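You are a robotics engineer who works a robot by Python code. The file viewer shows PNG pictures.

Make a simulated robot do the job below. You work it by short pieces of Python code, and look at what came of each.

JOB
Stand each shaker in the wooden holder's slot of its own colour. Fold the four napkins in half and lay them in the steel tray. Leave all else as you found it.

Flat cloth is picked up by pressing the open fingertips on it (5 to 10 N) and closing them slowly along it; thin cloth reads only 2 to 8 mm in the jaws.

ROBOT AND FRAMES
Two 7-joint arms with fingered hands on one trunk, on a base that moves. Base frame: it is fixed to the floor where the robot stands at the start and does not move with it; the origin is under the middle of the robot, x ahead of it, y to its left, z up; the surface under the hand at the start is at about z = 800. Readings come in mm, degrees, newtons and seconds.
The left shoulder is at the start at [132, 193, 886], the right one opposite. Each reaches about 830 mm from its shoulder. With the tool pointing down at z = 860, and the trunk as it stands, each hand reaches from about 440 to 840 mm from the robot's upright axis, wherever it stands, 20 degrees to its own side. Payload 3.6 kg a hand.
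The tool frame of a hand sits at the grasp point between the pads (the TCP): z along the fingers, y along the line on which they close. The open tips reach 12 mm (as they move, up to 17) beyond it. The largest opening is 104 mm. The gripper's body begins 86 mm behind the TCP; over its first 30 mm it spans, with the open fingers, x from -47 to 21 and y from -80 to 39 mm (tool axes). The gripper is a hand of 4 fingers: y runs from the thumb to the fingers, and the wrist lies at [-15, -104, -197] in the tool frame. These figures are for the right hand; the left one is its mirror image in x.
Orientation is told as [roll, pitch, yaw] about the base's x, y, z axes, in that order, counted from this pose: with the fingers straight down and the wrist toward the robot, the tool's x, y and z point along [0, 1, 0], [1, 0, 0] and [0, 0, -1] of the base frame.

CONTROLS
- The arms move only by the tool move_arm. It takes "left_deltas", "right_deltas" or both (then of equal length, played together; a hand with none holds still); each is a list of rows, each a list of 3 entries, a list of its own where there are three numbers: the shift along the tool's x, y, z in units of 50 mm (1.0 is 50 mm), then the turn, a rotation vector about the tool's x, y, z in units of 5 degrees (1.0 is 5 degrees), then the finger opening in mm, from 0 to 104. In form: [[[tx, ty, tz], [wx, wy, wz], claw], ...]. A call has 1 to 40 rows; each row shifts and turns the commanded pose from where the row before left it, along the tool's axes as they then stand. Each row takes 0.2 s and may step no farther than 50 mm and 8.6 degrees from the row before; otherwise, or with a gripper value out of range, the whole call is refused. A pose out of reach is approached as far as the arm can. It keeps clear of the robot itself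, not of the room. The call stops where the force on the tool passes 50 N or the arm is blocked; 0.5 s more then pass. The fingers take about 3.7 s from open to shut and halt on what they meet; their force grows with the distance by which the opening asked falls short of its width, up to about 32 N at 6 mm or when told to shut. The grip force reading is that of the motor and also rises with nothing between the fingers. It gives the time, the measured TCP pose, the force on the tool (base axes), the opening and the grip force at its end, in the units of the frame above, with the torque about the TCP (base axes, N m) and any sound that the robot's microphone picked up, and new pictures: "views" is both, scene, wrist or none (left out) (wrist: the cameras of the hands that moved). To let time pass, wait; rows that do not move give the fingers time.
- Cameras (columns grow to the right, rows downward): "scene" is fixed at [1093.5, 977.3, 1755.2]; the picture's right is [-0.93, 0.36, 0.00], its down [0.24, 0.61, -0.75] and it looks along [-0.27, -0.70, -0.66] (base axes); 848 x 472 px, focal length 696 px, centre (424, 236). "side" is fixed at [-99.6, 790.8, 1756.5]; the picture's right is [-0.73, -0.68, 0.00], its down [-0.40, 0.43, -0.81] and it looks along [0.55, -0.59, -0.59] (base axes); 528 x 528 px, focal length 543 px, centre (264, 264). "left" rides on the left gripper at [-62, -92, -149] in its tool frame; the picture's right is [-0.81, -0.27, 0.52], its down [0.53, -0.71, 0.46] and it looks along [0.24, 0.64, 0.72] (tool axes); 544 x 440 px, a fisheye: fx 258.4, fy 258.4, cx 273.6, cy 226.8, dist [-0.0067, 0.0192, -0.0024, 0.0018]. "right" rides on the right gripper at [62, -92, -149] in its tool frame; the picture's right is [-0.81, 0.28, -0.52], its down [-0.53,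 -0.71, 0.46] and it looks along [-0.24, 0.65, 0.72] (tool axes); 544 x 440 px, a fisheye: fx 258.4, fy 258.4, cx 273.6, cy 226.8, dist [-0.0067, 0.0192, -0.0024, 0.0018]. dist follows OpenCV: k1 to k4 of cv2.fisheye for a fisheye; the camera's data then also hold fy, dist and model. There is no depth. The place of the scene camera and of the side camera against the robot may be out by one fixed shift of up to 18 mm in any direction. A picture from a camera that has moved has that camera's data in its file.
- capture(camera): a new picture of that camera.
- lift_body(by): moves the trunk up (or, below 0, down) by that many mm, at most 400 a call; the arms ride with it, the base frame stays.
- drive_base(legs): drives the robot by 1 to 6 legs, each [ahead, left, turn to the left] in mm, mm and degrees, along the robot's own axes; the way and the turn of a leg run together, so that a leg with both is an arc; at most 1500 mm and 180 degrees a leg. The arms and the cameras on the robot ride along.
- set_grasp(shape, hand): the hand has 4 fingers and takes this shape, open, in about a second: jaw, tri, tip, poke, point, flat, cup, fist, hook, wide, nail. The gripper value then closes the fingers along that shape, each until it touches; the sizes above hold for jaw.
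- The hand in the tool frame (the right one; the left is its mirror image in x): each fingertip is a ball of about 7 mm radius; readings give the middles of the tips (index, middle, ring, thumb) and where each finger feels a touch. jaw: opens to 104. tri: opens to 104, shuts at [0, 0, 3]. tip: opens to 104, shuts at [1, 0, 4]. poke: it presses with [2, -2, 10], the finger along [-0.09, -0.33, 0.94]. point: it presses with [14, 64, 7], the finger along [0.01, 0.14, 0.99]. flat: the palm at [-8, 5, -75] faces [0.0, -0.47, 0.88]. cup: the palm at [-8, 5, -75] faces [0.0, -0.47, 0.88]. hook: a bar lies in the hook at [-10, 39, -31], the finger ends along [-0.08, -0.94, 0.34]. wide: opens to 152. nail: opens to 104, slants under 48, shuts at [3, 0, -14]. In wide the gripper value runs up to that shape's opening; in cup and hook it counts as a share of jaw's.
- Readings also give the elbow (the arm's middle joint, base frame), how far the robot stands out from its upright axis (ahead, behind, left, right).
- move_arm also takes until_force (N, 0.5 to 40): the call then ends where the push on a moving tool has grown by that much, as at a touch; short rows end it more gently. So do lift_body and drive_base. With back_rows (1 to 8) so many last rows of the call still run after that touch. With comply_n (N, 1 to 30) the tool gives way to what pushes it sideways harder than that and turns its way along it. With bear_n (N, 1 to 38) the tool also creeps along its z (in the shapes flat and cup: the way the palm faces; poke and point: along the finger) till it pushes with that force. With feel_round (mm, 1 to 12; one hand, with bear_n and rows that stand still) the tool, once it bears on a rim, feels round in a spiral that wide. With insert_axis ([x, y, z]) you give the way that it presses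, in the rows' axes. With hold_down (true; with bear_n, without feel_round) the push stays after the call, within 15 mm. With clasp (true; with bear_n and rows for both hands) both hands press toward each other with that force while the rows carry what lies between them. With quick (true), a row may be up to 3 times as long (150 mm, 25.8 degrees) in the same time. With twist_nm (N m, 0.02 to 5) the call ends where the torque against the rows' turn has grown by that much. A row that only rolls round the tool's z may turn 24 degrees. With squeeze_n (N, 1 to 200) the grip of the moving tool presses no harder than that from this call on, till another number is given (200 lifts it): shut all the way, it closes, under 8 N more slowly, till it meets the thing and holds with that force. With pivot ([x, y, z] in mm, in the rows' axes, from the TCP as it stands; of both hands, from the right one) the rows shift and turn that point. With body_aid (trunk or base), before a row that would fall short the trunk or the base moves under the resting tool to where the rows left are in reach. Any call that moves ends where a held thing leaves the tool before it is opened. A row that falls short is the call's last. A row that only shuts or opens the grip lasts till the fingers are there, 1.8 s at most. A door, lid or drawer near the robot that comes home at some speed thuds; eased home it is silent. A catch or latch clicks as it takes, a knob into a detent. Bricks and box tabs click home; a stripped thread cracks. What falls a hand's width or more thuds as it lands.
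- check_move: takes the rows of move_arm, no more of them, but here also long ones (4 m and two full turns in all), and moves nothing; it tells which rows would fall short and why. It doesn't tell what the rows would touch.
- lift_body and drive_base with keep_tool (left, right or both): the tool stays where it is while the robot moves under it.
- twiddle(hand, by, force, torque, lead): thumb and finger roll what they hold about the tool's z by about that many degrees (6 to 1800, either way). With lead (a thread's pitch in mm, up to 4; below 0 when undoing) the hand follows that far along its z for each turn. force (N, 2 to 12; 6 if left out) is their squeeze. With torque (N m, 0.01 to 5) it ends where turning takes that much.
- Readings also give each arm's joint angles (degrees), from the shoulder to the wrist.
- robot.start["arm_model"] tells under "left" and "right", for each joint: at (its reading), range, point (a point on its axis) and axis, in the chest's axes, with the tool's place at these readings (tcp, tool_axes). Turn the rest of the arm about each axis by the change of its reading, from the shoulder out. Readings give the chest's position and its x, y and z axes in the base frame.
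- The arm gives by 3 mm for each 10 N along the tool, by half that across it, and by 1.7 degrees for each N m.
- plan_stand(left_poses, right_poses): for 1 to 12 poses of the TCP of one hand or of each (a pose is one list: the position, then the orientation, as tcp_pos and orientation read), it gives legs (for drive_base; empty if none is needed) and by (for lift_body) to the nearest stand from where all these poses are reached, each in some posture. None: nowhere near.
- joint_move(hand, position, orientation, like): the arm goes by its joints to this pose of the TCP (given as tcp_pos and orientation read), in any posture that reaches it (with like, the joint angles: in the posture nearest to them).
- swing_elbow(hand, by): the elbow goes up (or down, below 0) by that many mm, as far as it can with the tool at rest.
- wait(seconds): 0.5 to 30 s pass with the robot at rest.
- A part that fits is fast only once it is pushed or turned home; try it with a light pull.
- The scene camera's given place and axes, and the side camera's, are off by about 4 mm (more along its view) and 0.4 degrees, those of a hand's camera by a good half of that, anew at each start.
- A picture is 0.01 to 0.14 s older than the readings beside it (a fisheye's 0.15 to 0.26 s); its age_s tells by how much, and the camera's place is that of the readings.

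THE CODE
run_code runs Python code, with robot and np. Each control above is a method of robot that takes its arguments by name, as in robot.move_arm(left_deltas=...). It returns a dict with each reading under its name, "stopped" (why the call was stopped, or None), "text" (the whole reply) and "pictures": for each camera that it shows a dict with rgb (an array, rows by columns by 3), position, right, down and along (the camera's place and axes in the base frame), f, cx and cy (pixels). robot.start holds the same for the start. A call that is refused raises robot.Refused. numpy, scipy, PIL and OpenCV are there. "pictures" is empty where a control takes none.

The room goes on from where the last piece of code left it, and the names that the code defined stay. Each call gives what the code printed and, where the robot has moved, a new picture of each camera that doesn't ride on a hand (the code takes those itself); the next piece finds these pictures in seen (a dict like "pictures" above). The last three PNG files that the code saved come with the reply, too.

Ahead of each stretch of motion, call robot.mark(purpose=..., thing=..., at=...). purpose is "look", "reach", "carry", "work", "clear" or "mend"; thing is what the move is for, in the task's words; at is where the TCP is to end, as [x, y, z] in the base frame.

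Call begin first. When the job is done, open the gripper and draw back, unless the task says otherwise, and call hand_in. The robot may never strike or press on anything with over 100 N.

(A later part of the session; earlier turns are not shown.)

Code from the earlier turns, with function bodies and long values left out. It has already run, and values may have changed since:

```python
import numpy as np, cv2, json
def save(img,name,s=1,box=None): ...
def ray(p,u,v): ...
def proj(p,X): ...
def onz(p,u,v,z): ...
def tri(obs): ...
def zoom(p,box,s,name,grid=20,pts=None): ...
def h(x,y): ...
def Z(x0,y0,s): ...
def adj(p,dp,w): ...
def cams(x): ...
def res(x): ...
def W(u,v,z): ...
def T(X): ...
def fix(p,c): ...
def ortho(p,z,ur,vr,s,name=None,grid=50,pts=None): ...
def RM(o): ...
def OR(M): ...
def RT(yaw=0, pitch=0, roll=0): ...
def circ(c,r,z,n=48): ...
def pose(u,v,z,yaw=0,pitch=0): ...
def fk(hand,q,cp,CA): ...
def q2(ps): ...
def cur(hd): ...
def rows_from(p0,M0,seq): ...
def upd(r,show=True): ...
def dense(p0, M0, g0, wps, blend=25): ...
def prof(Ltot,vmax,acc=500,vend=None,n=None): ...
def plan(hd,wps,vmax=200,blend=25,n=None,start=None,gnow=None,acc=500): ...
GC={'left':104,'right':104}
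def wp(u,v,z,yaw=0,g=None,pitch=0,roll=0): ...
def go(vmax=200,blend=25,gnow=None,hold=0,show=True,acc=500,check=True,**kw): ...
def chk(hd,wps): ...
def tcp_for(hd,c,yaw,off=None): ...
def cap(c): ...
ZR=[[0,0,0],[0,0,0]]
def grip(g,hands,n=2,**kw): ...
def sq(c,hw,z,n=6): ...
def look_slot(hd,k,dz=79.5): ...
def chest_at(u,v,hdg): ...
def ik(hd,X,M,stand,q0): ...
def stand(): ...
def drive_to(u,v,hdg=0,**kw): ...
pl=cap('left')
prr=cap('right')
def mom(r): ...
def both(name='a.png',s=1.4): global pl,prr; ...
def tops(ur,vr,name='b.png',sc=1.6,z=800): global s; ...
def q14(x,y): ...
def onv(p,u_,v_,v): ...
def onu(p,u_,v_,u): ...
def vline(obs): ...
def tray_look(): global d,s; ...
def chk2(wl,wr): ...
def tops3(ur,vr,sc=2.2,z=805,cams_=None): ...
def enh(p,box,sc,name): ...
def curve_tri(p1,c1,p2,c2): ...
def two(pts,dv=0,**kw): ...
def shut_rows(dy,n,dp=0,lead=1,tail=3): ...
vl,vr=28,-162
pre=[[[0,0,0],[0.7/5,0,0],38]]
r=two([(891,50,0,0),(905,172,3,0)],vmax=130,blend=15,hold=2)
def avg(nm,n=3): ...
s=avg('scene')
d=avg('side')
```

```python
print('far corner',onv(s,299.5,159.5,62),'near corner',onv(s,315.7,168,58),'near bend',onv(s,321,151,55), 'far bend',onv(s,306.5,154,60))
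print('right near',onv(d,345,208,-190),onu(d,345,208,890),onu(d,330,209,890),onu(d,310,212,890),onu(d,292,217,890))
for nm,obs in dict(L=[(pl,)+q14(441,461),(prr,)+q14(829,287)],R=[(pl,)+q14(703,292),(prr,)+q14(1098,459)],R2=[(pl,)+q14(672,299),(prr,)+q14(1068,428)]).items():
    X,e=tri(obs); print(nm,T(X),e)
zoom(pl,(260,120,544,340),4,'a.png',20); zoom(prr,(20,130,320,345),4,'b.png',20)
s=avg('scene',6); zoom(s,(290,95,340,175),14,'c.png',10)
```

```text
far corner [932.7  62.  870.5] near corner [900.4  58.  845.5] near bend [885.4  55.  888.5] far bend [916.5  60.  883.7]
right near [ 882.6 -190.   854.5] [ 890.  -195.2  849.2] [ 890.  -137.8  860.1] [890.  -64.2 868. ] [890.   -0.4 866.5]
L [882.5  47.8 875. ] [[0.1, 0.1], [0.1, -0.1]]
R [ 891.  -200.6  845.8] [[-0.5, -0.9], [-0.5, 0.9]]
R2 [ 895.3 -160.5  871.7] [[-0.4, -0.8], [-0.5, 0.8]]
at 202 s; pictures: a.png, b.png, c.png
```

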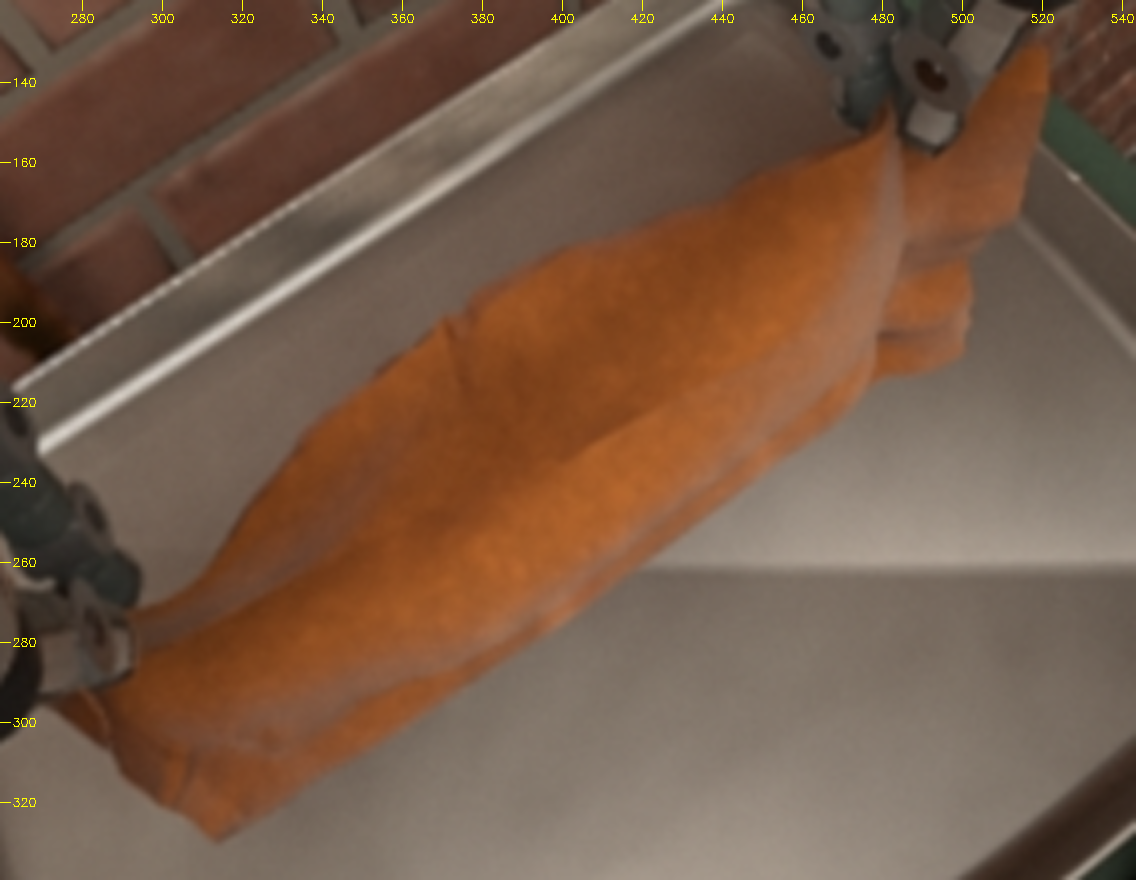

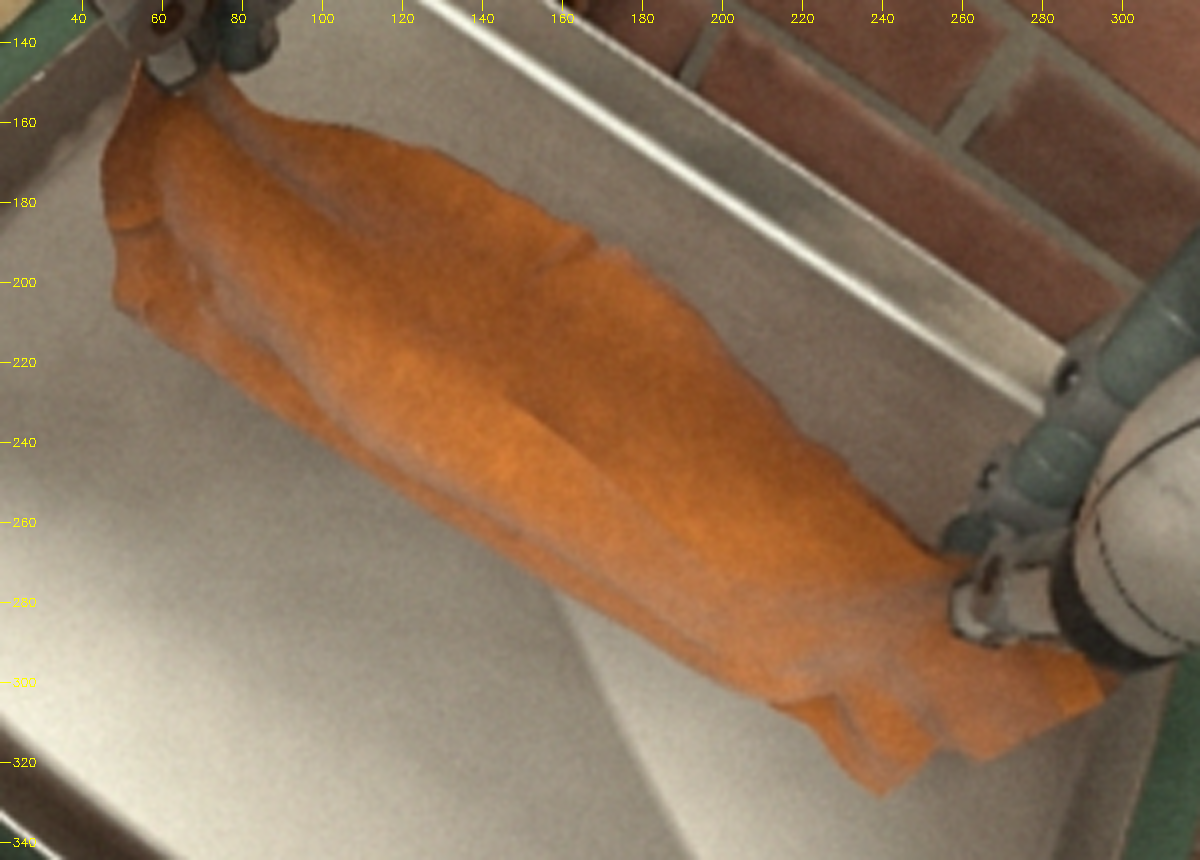

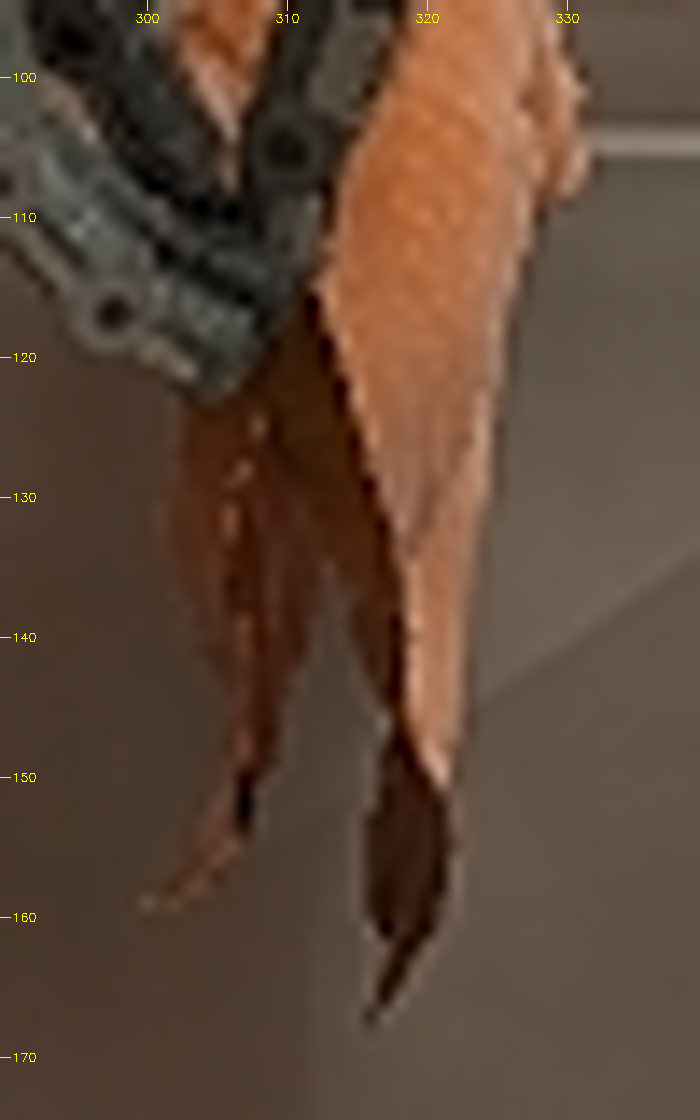

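```python
robot.mark(purpose='mend',thing='orange napkin',at=W(1040,vl,945).tolist())
r=two([(980,165,-12,0),(1040,140,-24,0)],vmax=130,blend=25,hold=2)
both()
s=avg('scene');d=avg('side')
zoom(s,(220,70,320,200),8,'c.png',10); zoom(d,(250,140,350,235),10,'b.png',10)
```

```text
t 204.4 stopped: None
  left T [1039.8   27.5  943.8] rpy [ -0.1 -23.7  -0.2] w 0.0 gf 30.6 F [0.6 0.2 0.7] q [129, 25, -86, 74, 41, -58, 62] el [ 656.   241.6 1054. ]
  right T [1040.  -161.5  943.8] rpy [  0.  -23.7   0.2] w 0.0 gf 31.9 F [-0.3  0.1  0. ] q [125, 27, -79, 75, -141, 60, -124] el [ 649.9 -364.7 1036. ]
at 206 s; pictures: scene, side, a.png, c.png, b.png
```

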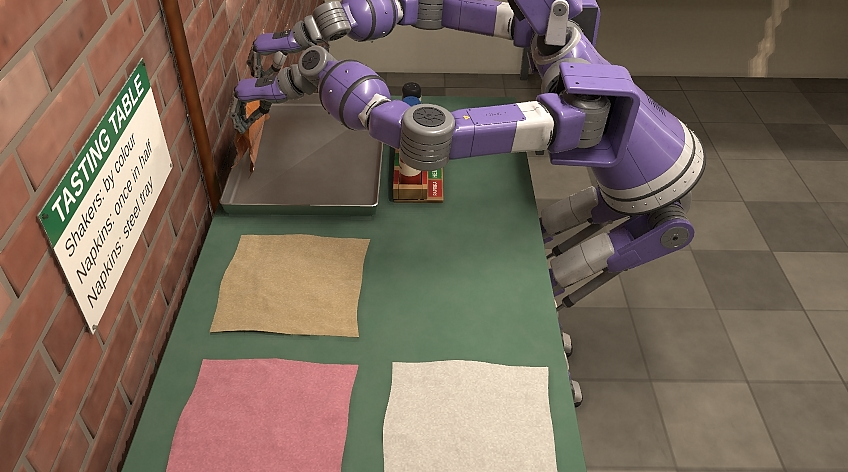

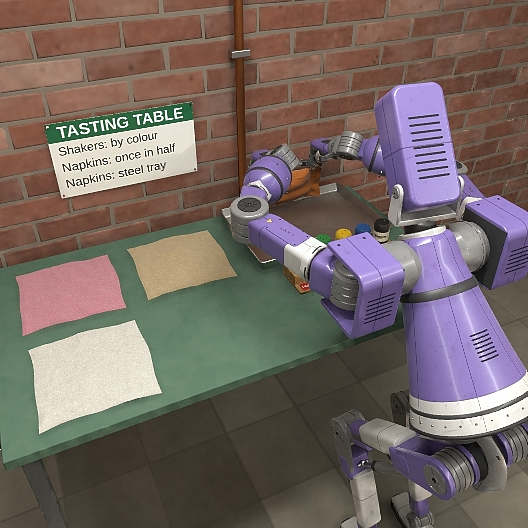

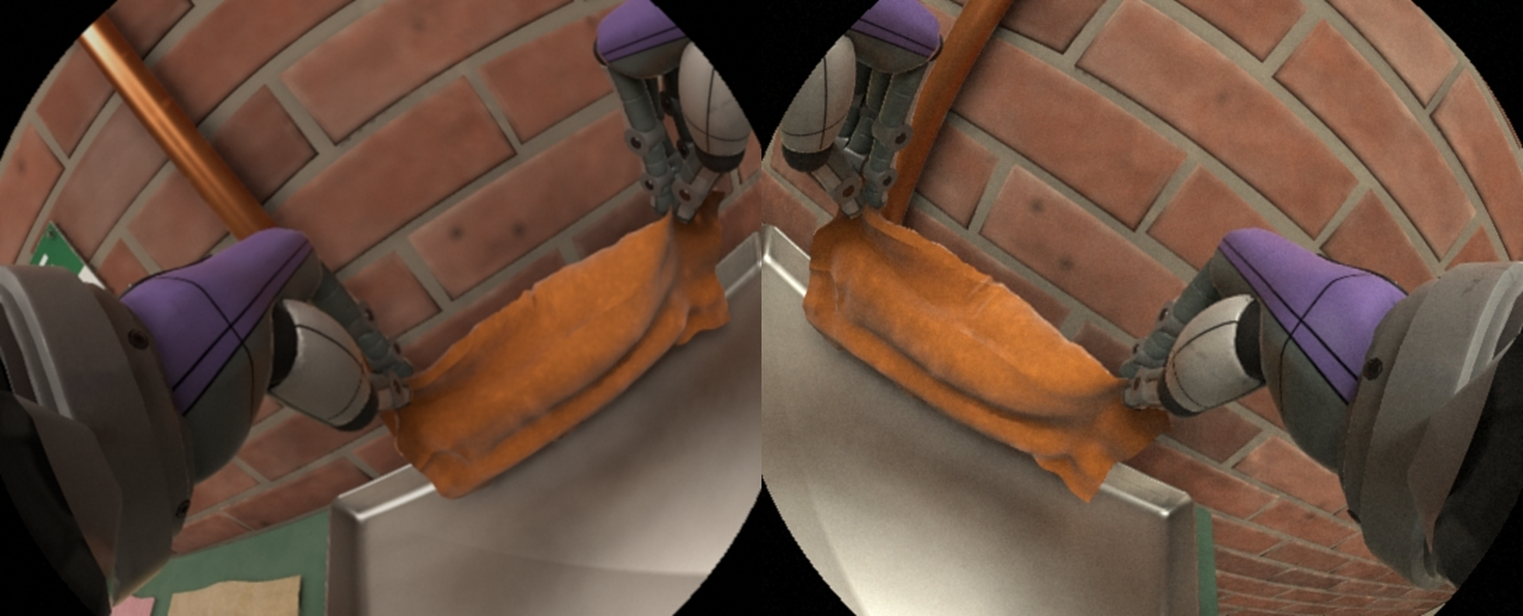

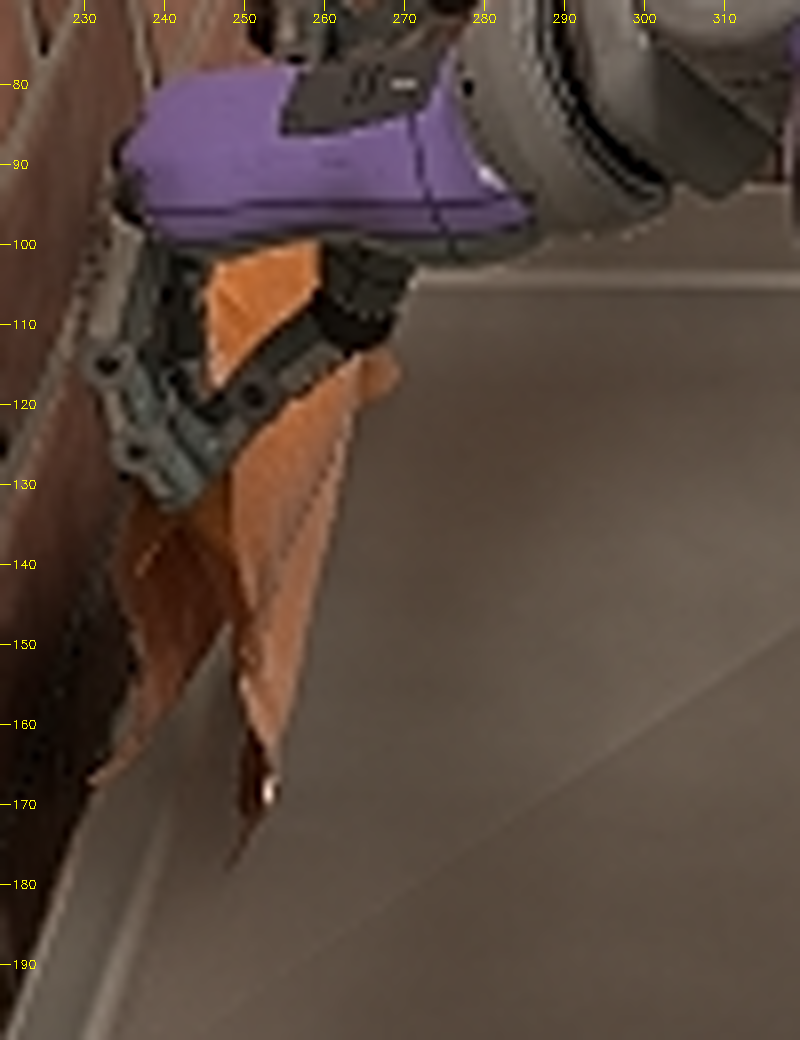

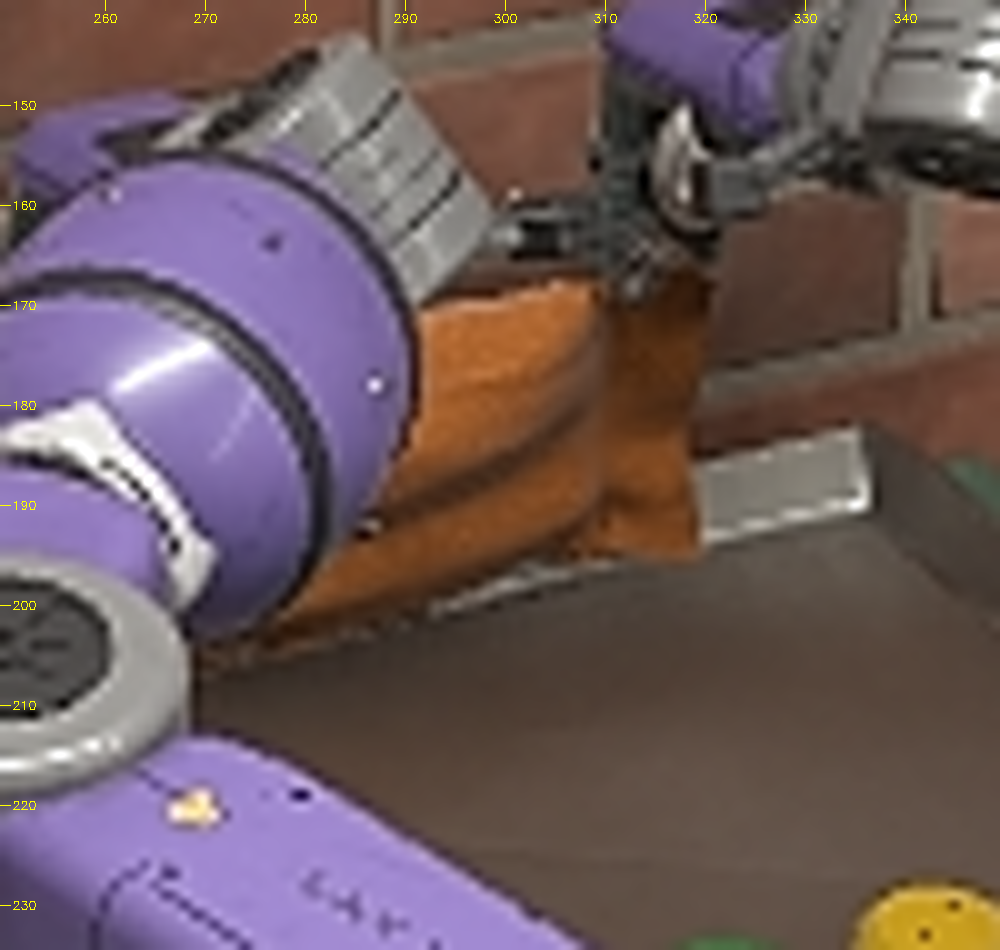

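```python
robot.mark(purpose='mend',thing='orange napkin',at=W(948,vl,838).tolist())
print(onv(s,247.5,178.5,58),onv(s,230.5,167.5,62))
r=two([(1031,122,-24,0),(1003,101,-24,0),(966,56,-20,0),(949,33,-17,0)],vmax=110,blend=14,hold=1)
both()
s=avg('scene');d=avg('side')
zoom(s,(230,100,330,200),10,'c.png',10); zoom(d,(250,160,350,245),10,'b.png',10)
tops3((890,1100),(-230,100),2.8,807,[pl,prr])
```

```text
[1054.5   58.   814.5] [1085.8   62.   846.9]
t 207.7 stopped: None
  left T [949.1  28.6 838.5] rpy [  0.1 -16.9   0.2] w 0.0 gf 30.2 F [0.6 0.  1. ] q [122, 34, -91, 96, 34, -67, 76] el [ 635.5  286.2 1013. ]
  right T [ 949.4 -161.4  837.8] rpy [ -0.1 -17.2  -0.1] w 0.0 gf 31.9 F [0.1 0.3 0.4] q [115, 37, -82, 98, -148, 68, -110] el [ 622.6 -410.6  988. ]
at 208 s; pictures: scene, side, c.png, b.png, a.png
```

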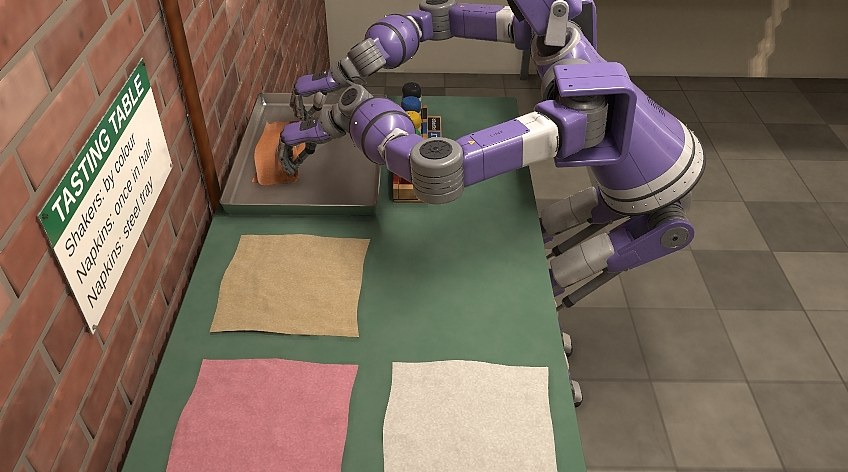

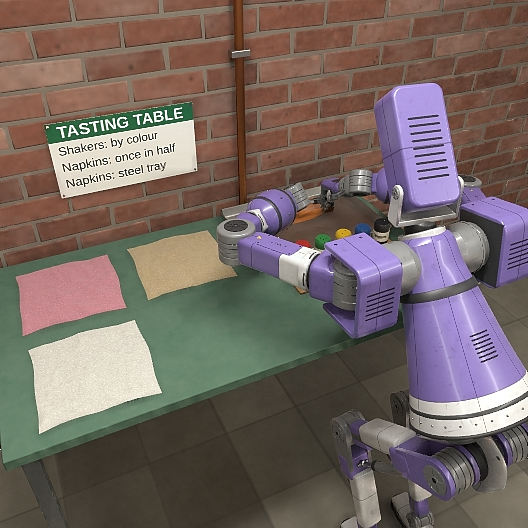

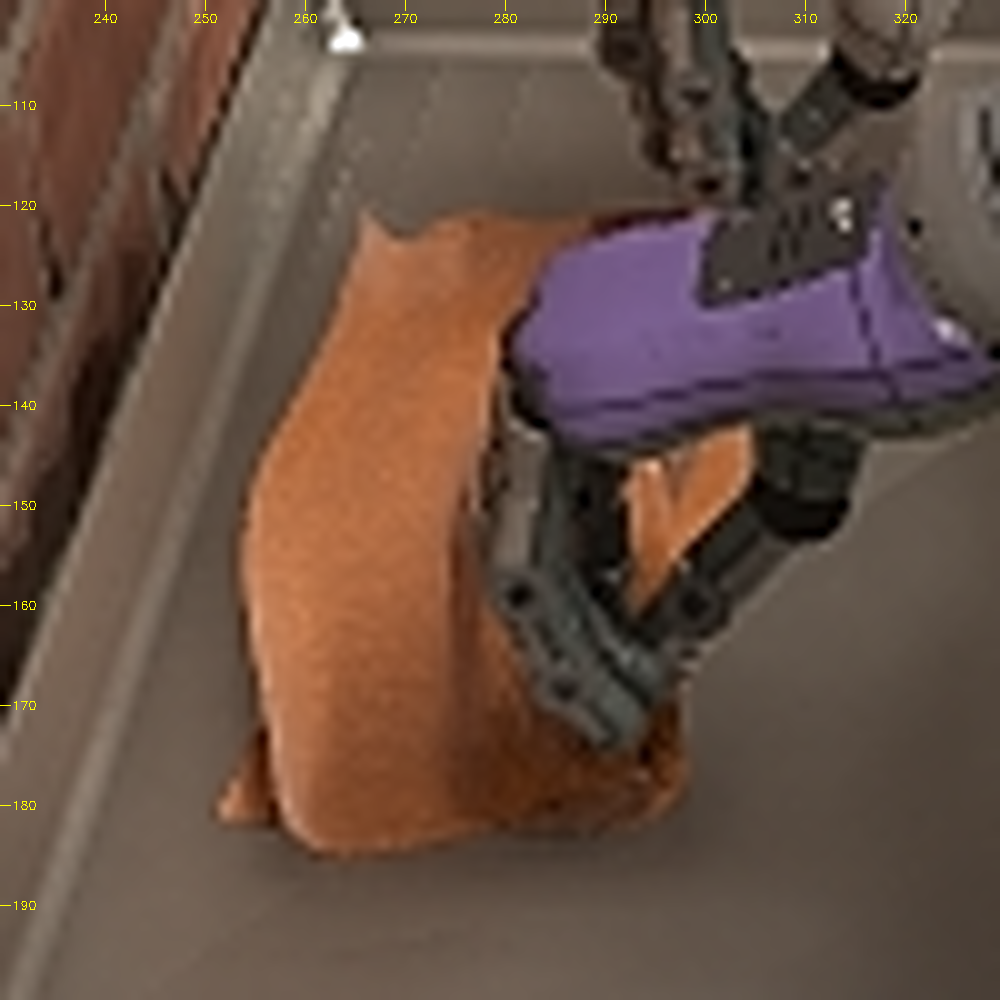

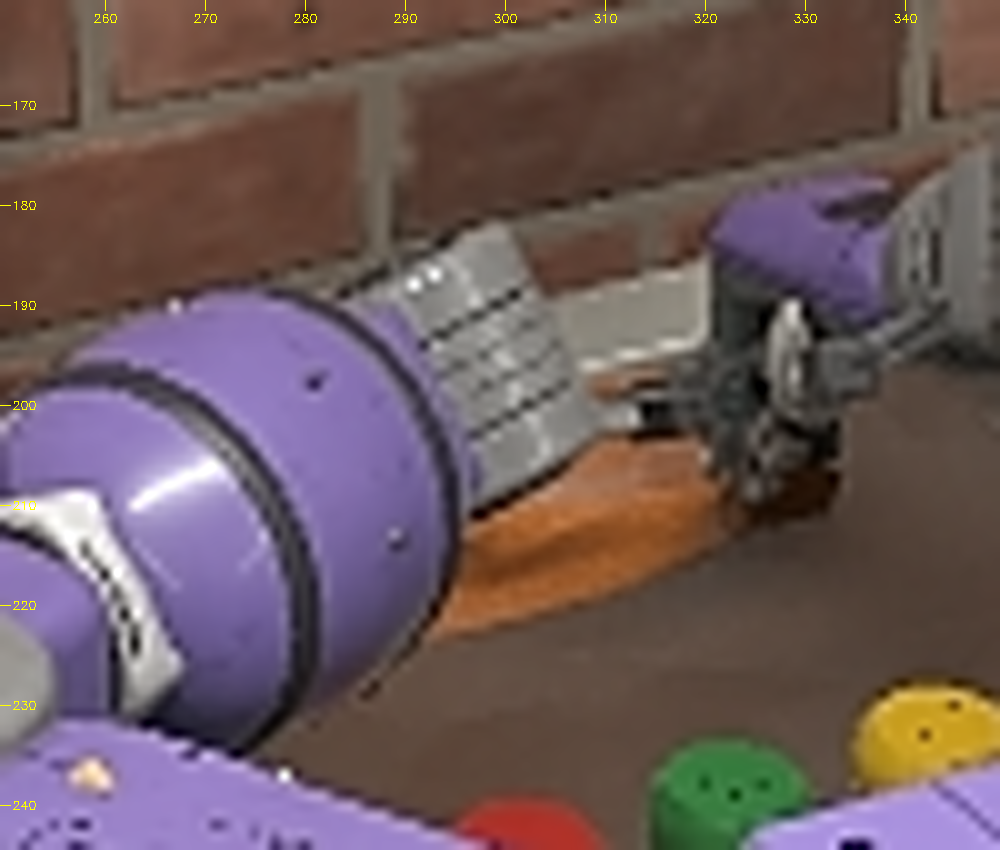

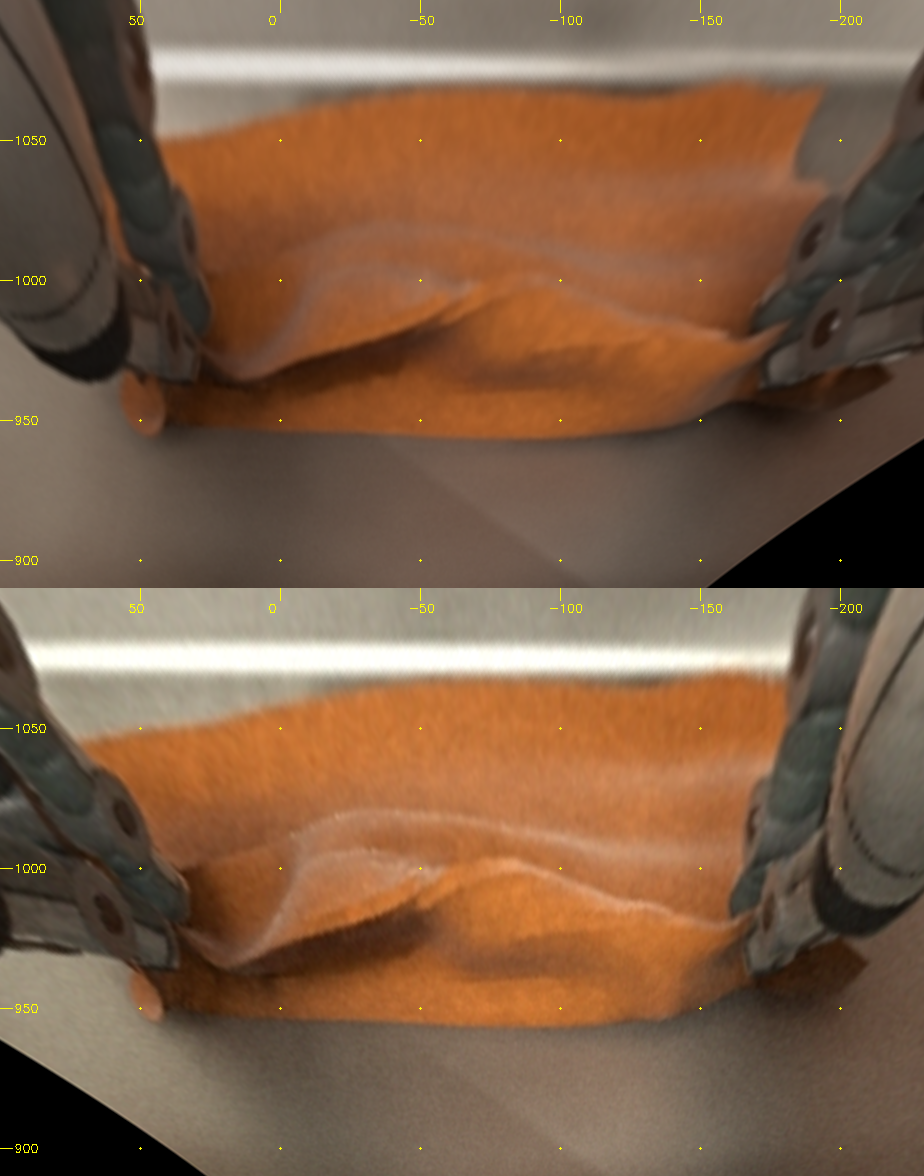

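```python
robot.mark(purpose='mend',thing='orange napkin',at=W(933,vl,822).tolist())
r=go(left=[wp(934,vl,823,0,0,-15)],right=[wp(929,vr,823,0,0,-15)],vmax=70)
robot.mark(purpose='clear',thing='orange napkin',at=W(935,vl,900).tolist())
r=grip(22,['left','right'],1)
r=go(left=[wp(930,vl,850,0,30,-12),wp(935,vl,900,0,38,-5)],right=[wp(925,vr,850,0,30,-12),wp(935,vr,900,0,38,-5)],vmax=130,blend=15,hold=1)
both()
s=avg('scene');d=avg('side')
zoom(s,(230,100,330,200),10,'c.png',10); zoom(d,(250,160,350,245),10,'b.png',10)
tops3((890,1100),(-230,100),2.8,809,[pl,prr])
```

```text
t 208.7 stopped: None
  left T [933.9  28.1 823.2] rpy [  0.1 -15.2   0.2] w 0.0 gf 29.9 F [ 0.4 -0.7  1.4] q [120, 34, -91, 99, 34, -68, 77] el [ 632.8  290.5 1007. ]
  right T [ 928.7 -162.2  823.4] rpy [  0.3 -14.9  -0.2] w 0.0 gf 31.9 F [-0.   0.9  0.4] q [114, 38, -83, 101, -147, 69, -109] el [ 617.  -418.2  983. ]
t 209.9 stopped: None
  left T [934.2  28.1 823.2] rpy [  0.1 -15.2   0.2] w 22.8 gf 0.1 F [ 0.3 -0.3  0.6] q [120, 34, -91, 99, 34, -68, 77] el [ 633.1  289.6 1007. ]
  right T [ 929.  -162.1  823.5] rpy [  0.3 -14.9  -0.2] w 23.9 gf 0.1 F [-0.1  0.4  0.1] q [114, 38, -83, 101, -147, 69, -109] el [ 617.  -418.2  983. ]
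t 211.5 stopped: None
  left T [934.7  27.3 900.2] rpy [-0.2 -5.  -0.2] w 36.5 gf 0.0 F [ 0.1 -0.1  0.4] q [130, 31, -86, 90, 57, -75, 62] el [ 642.1  274.8 1055. ]
  right T [ 934.8 -161.9  899.5] rpy [-0.2 -5.1 -0.1] w 38.4 gf 0.0 F [-0.4  0.1 -0.2] q [124, 34, -78, 91, -127, 78, -123] el [ 634.7 -397.4 1032. ]
at 212 s; pictures: scene, side, c.png, b.png, a.png
```

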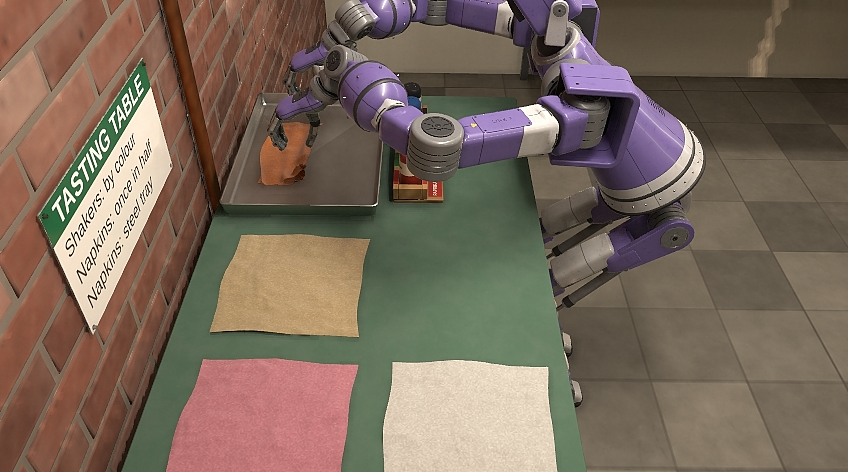

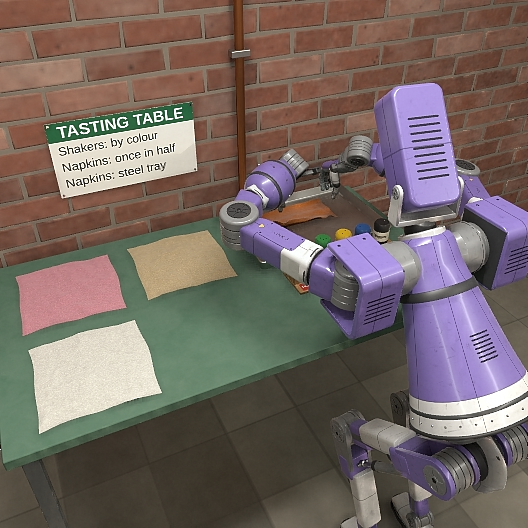

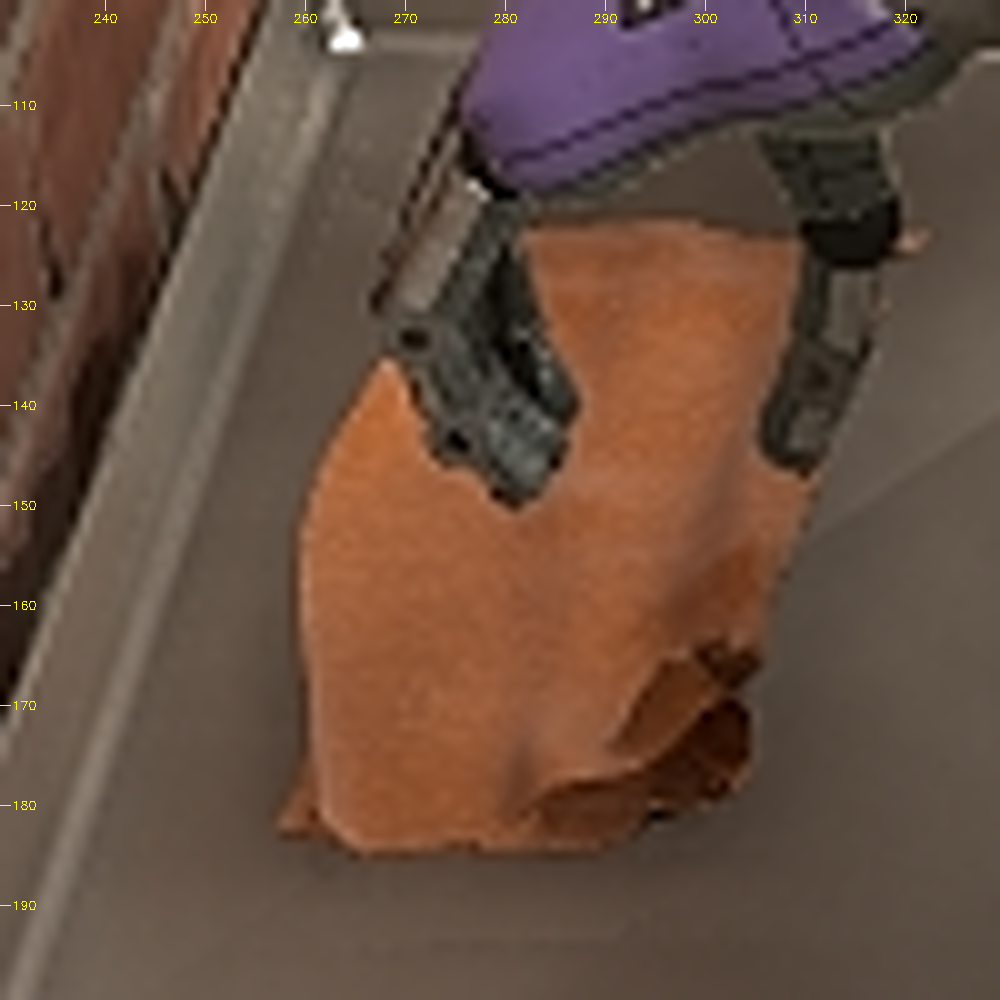

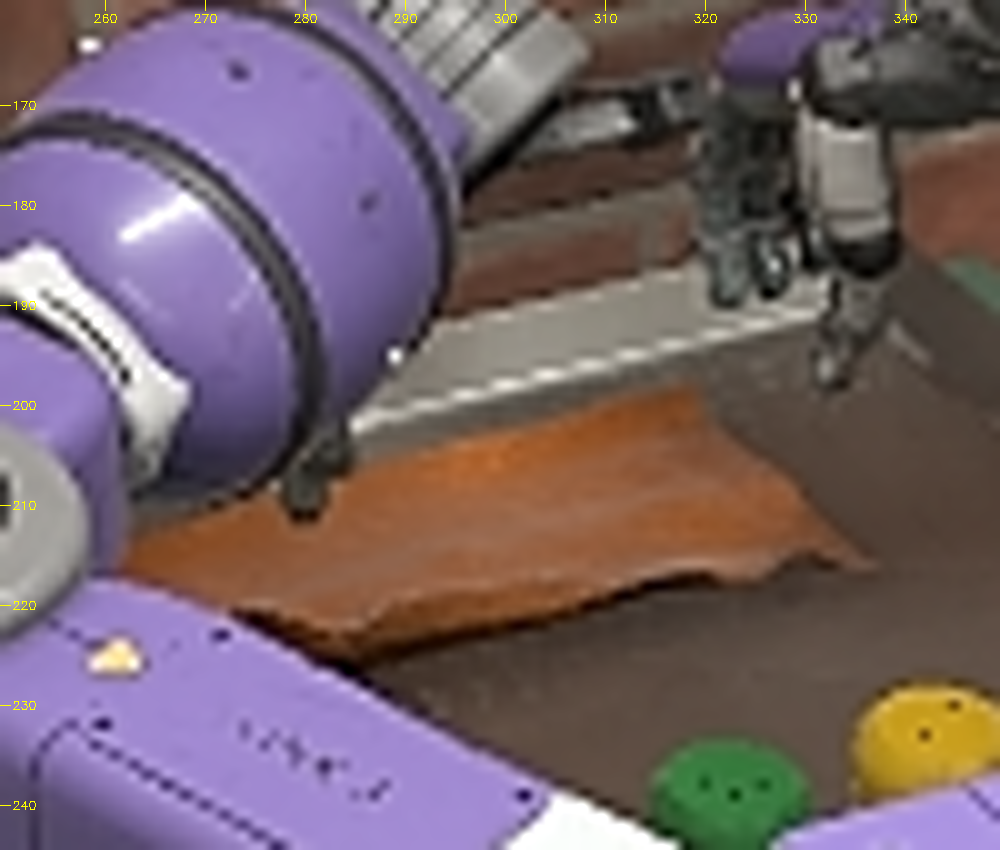

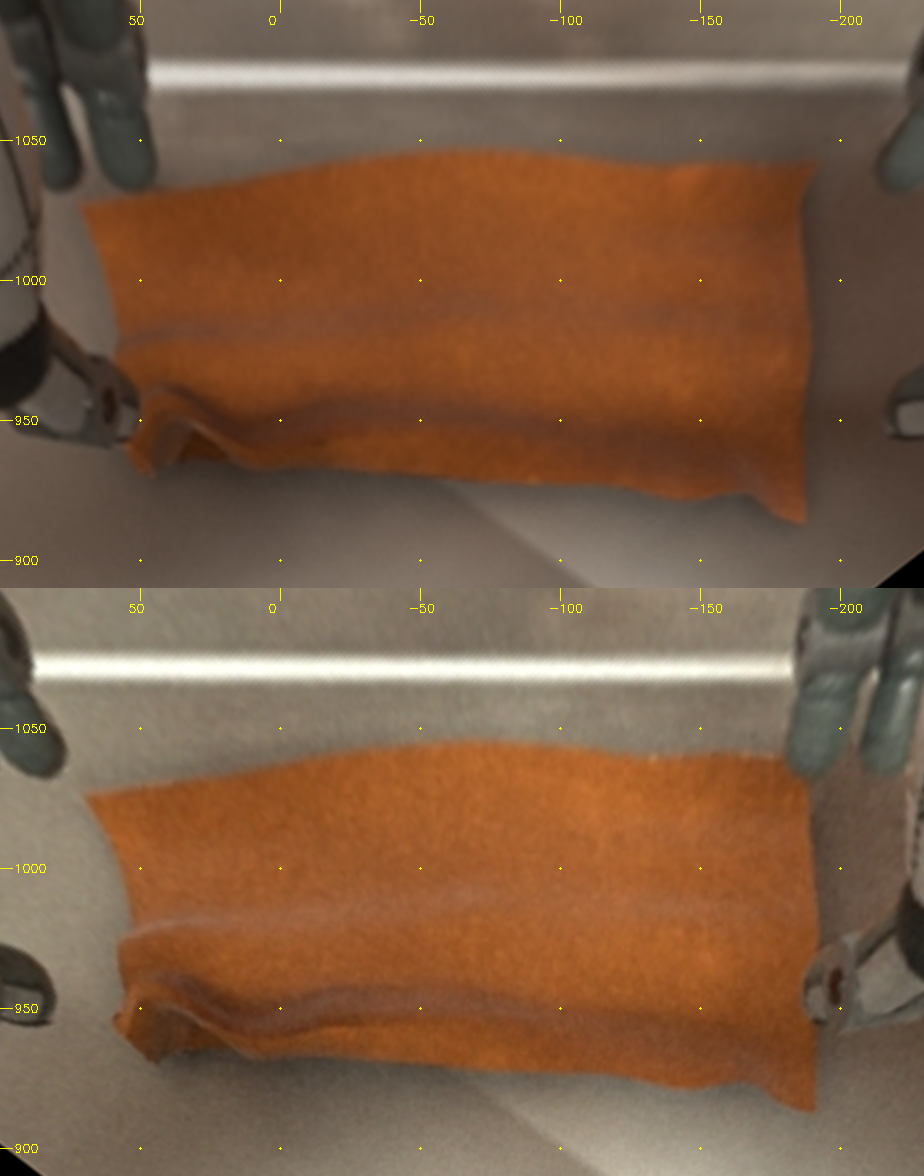

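```python
zoom(pl,(230,250,380,380),7,'a.png',10); zoom(prr,(30,180,180,310),7,'b.png',10)
print(onv(s,299,164,35),onv(s,304,166,45),onv(s,304,178,50),onv(s,290,184,55),onz(s,257.5,182.5,806) if 0 else T(onz(s,257.5,182.5,806)))
```

```text
[940.8  35.  839.2] [928.2  45.  841.1] [930.5  50.  811.9] [962.5  55.  798.4] [1033.    60.9  806. ]
at 212 s; pictures: a.png, b.png
```

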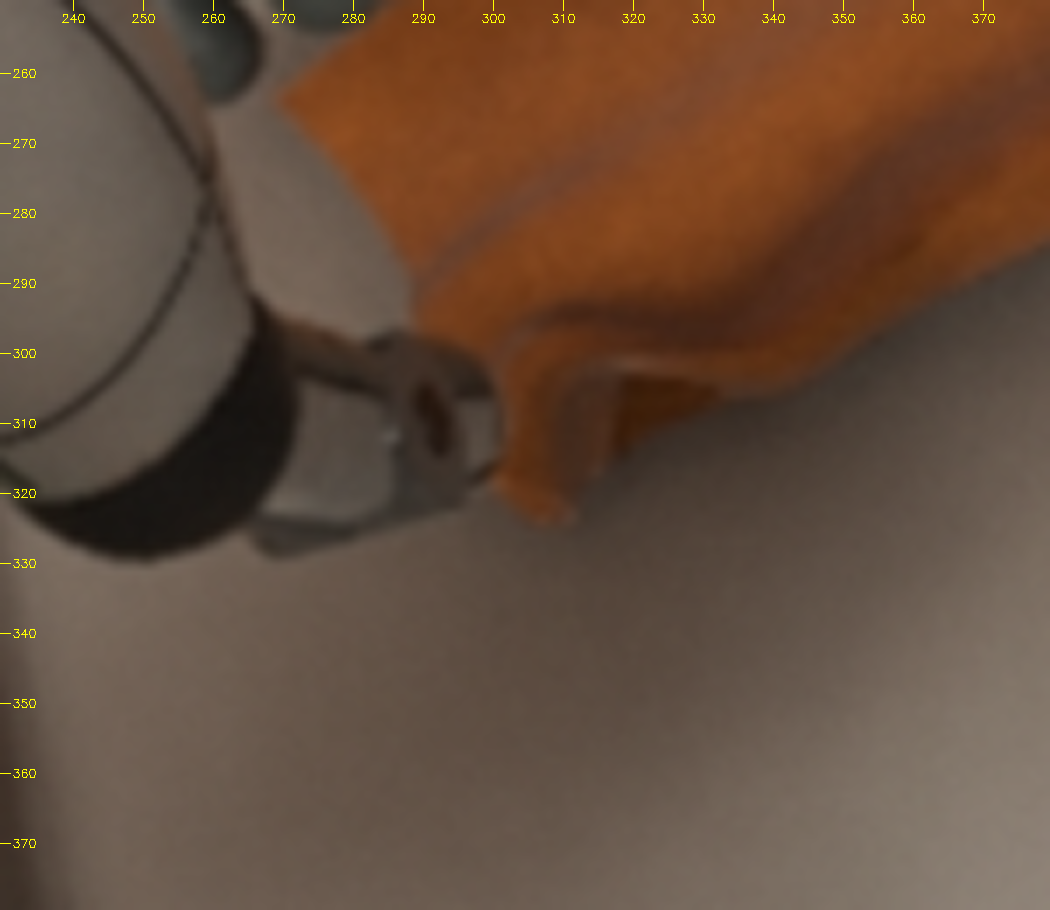

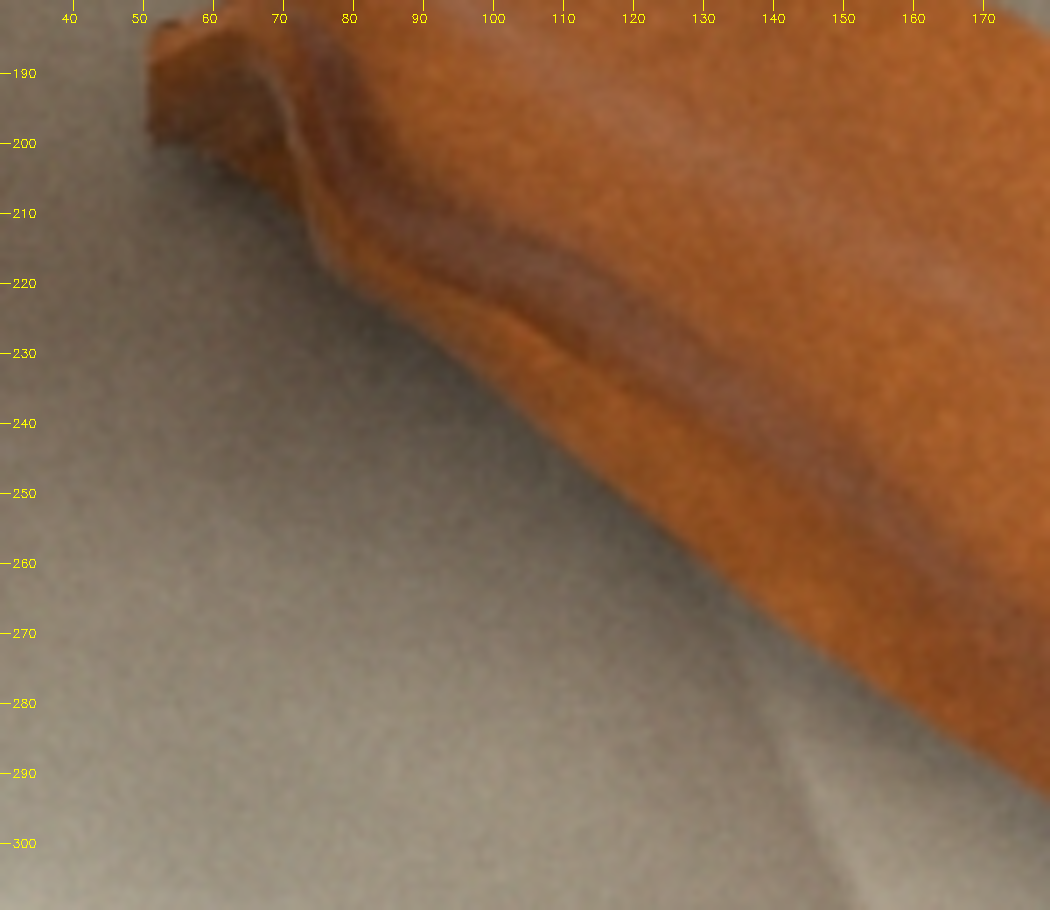

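```python
robot.mark(purpose='work',thing='orange napkin',at=W(897,20,821).tolist())
r=go(left=[wp(938,20,852,0,38,0),wp(914,20,832,0,38,0),wp(898,20,821,0,38,0)],vmax=90,blend=12,hold=1)
print(T(r['left_contact_force']))
robot.mark(purpose='clear',thing='orange napkin',at=W(909,42,905).tolist())
r=go(left=[wp(896,22,850,0,38,0),wp(908,42,905,0,38,0)],right=[wp(908,-142,905,0,38,0)],vmax=150,blend=15,hold=1)
both()
s=avg('scene');d=avg('side')
zoom(s,(230,100,330,200),10,'c.png',10); zoom(d,(250,160,350,245),10,'b.png',10)
tops3((890,1100),(-230,100),2.8,809,[pl,prr])
```

```text
t 213.3 stopped: None
  left T [897.8  21.3 820.6] rpy [ 0.3  0.  -0.2] w 36.5 gf 0.1 F [ 0.5 -0.5  0.4] q [123, 32, -89, 96, 54, -74, 68] el [ 639.6  281.3 1022. ]
  right T [ 934.8 -162.1  899.8] rpy [-0.2 -5.2 -0.1] w 38.4 gf 0.0 F [-0.3  0.2 -0.1] q [124, 34, -78, 91, -127, 78, -123] el [ 634.7 -397.4 1032. ]
[ 0.5 -0.5  0.4]
t 214.7 stopped: None
  left T [908.   42.3 904.6] rpy [0.2 0.1 0.2] w 36.5 gf 0.0 F [ 0.3 -0.3  0. ] q [131, 34, -85, 93, 63, -79, 61] el [ 634.8  288.1 1063. ]
  right T [ 908.2 -141.9  904.4] rpy [0.3 0.3 0.2] w 38.4 gf 0.1 F [-0.3 -0.   0. ] q [125, 32, -77, 92, -121, 83, -122] el [ 639.6 -388.  1039.1]
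at 215 s; pictures: scene, side, c.png, b.png, a.png
```

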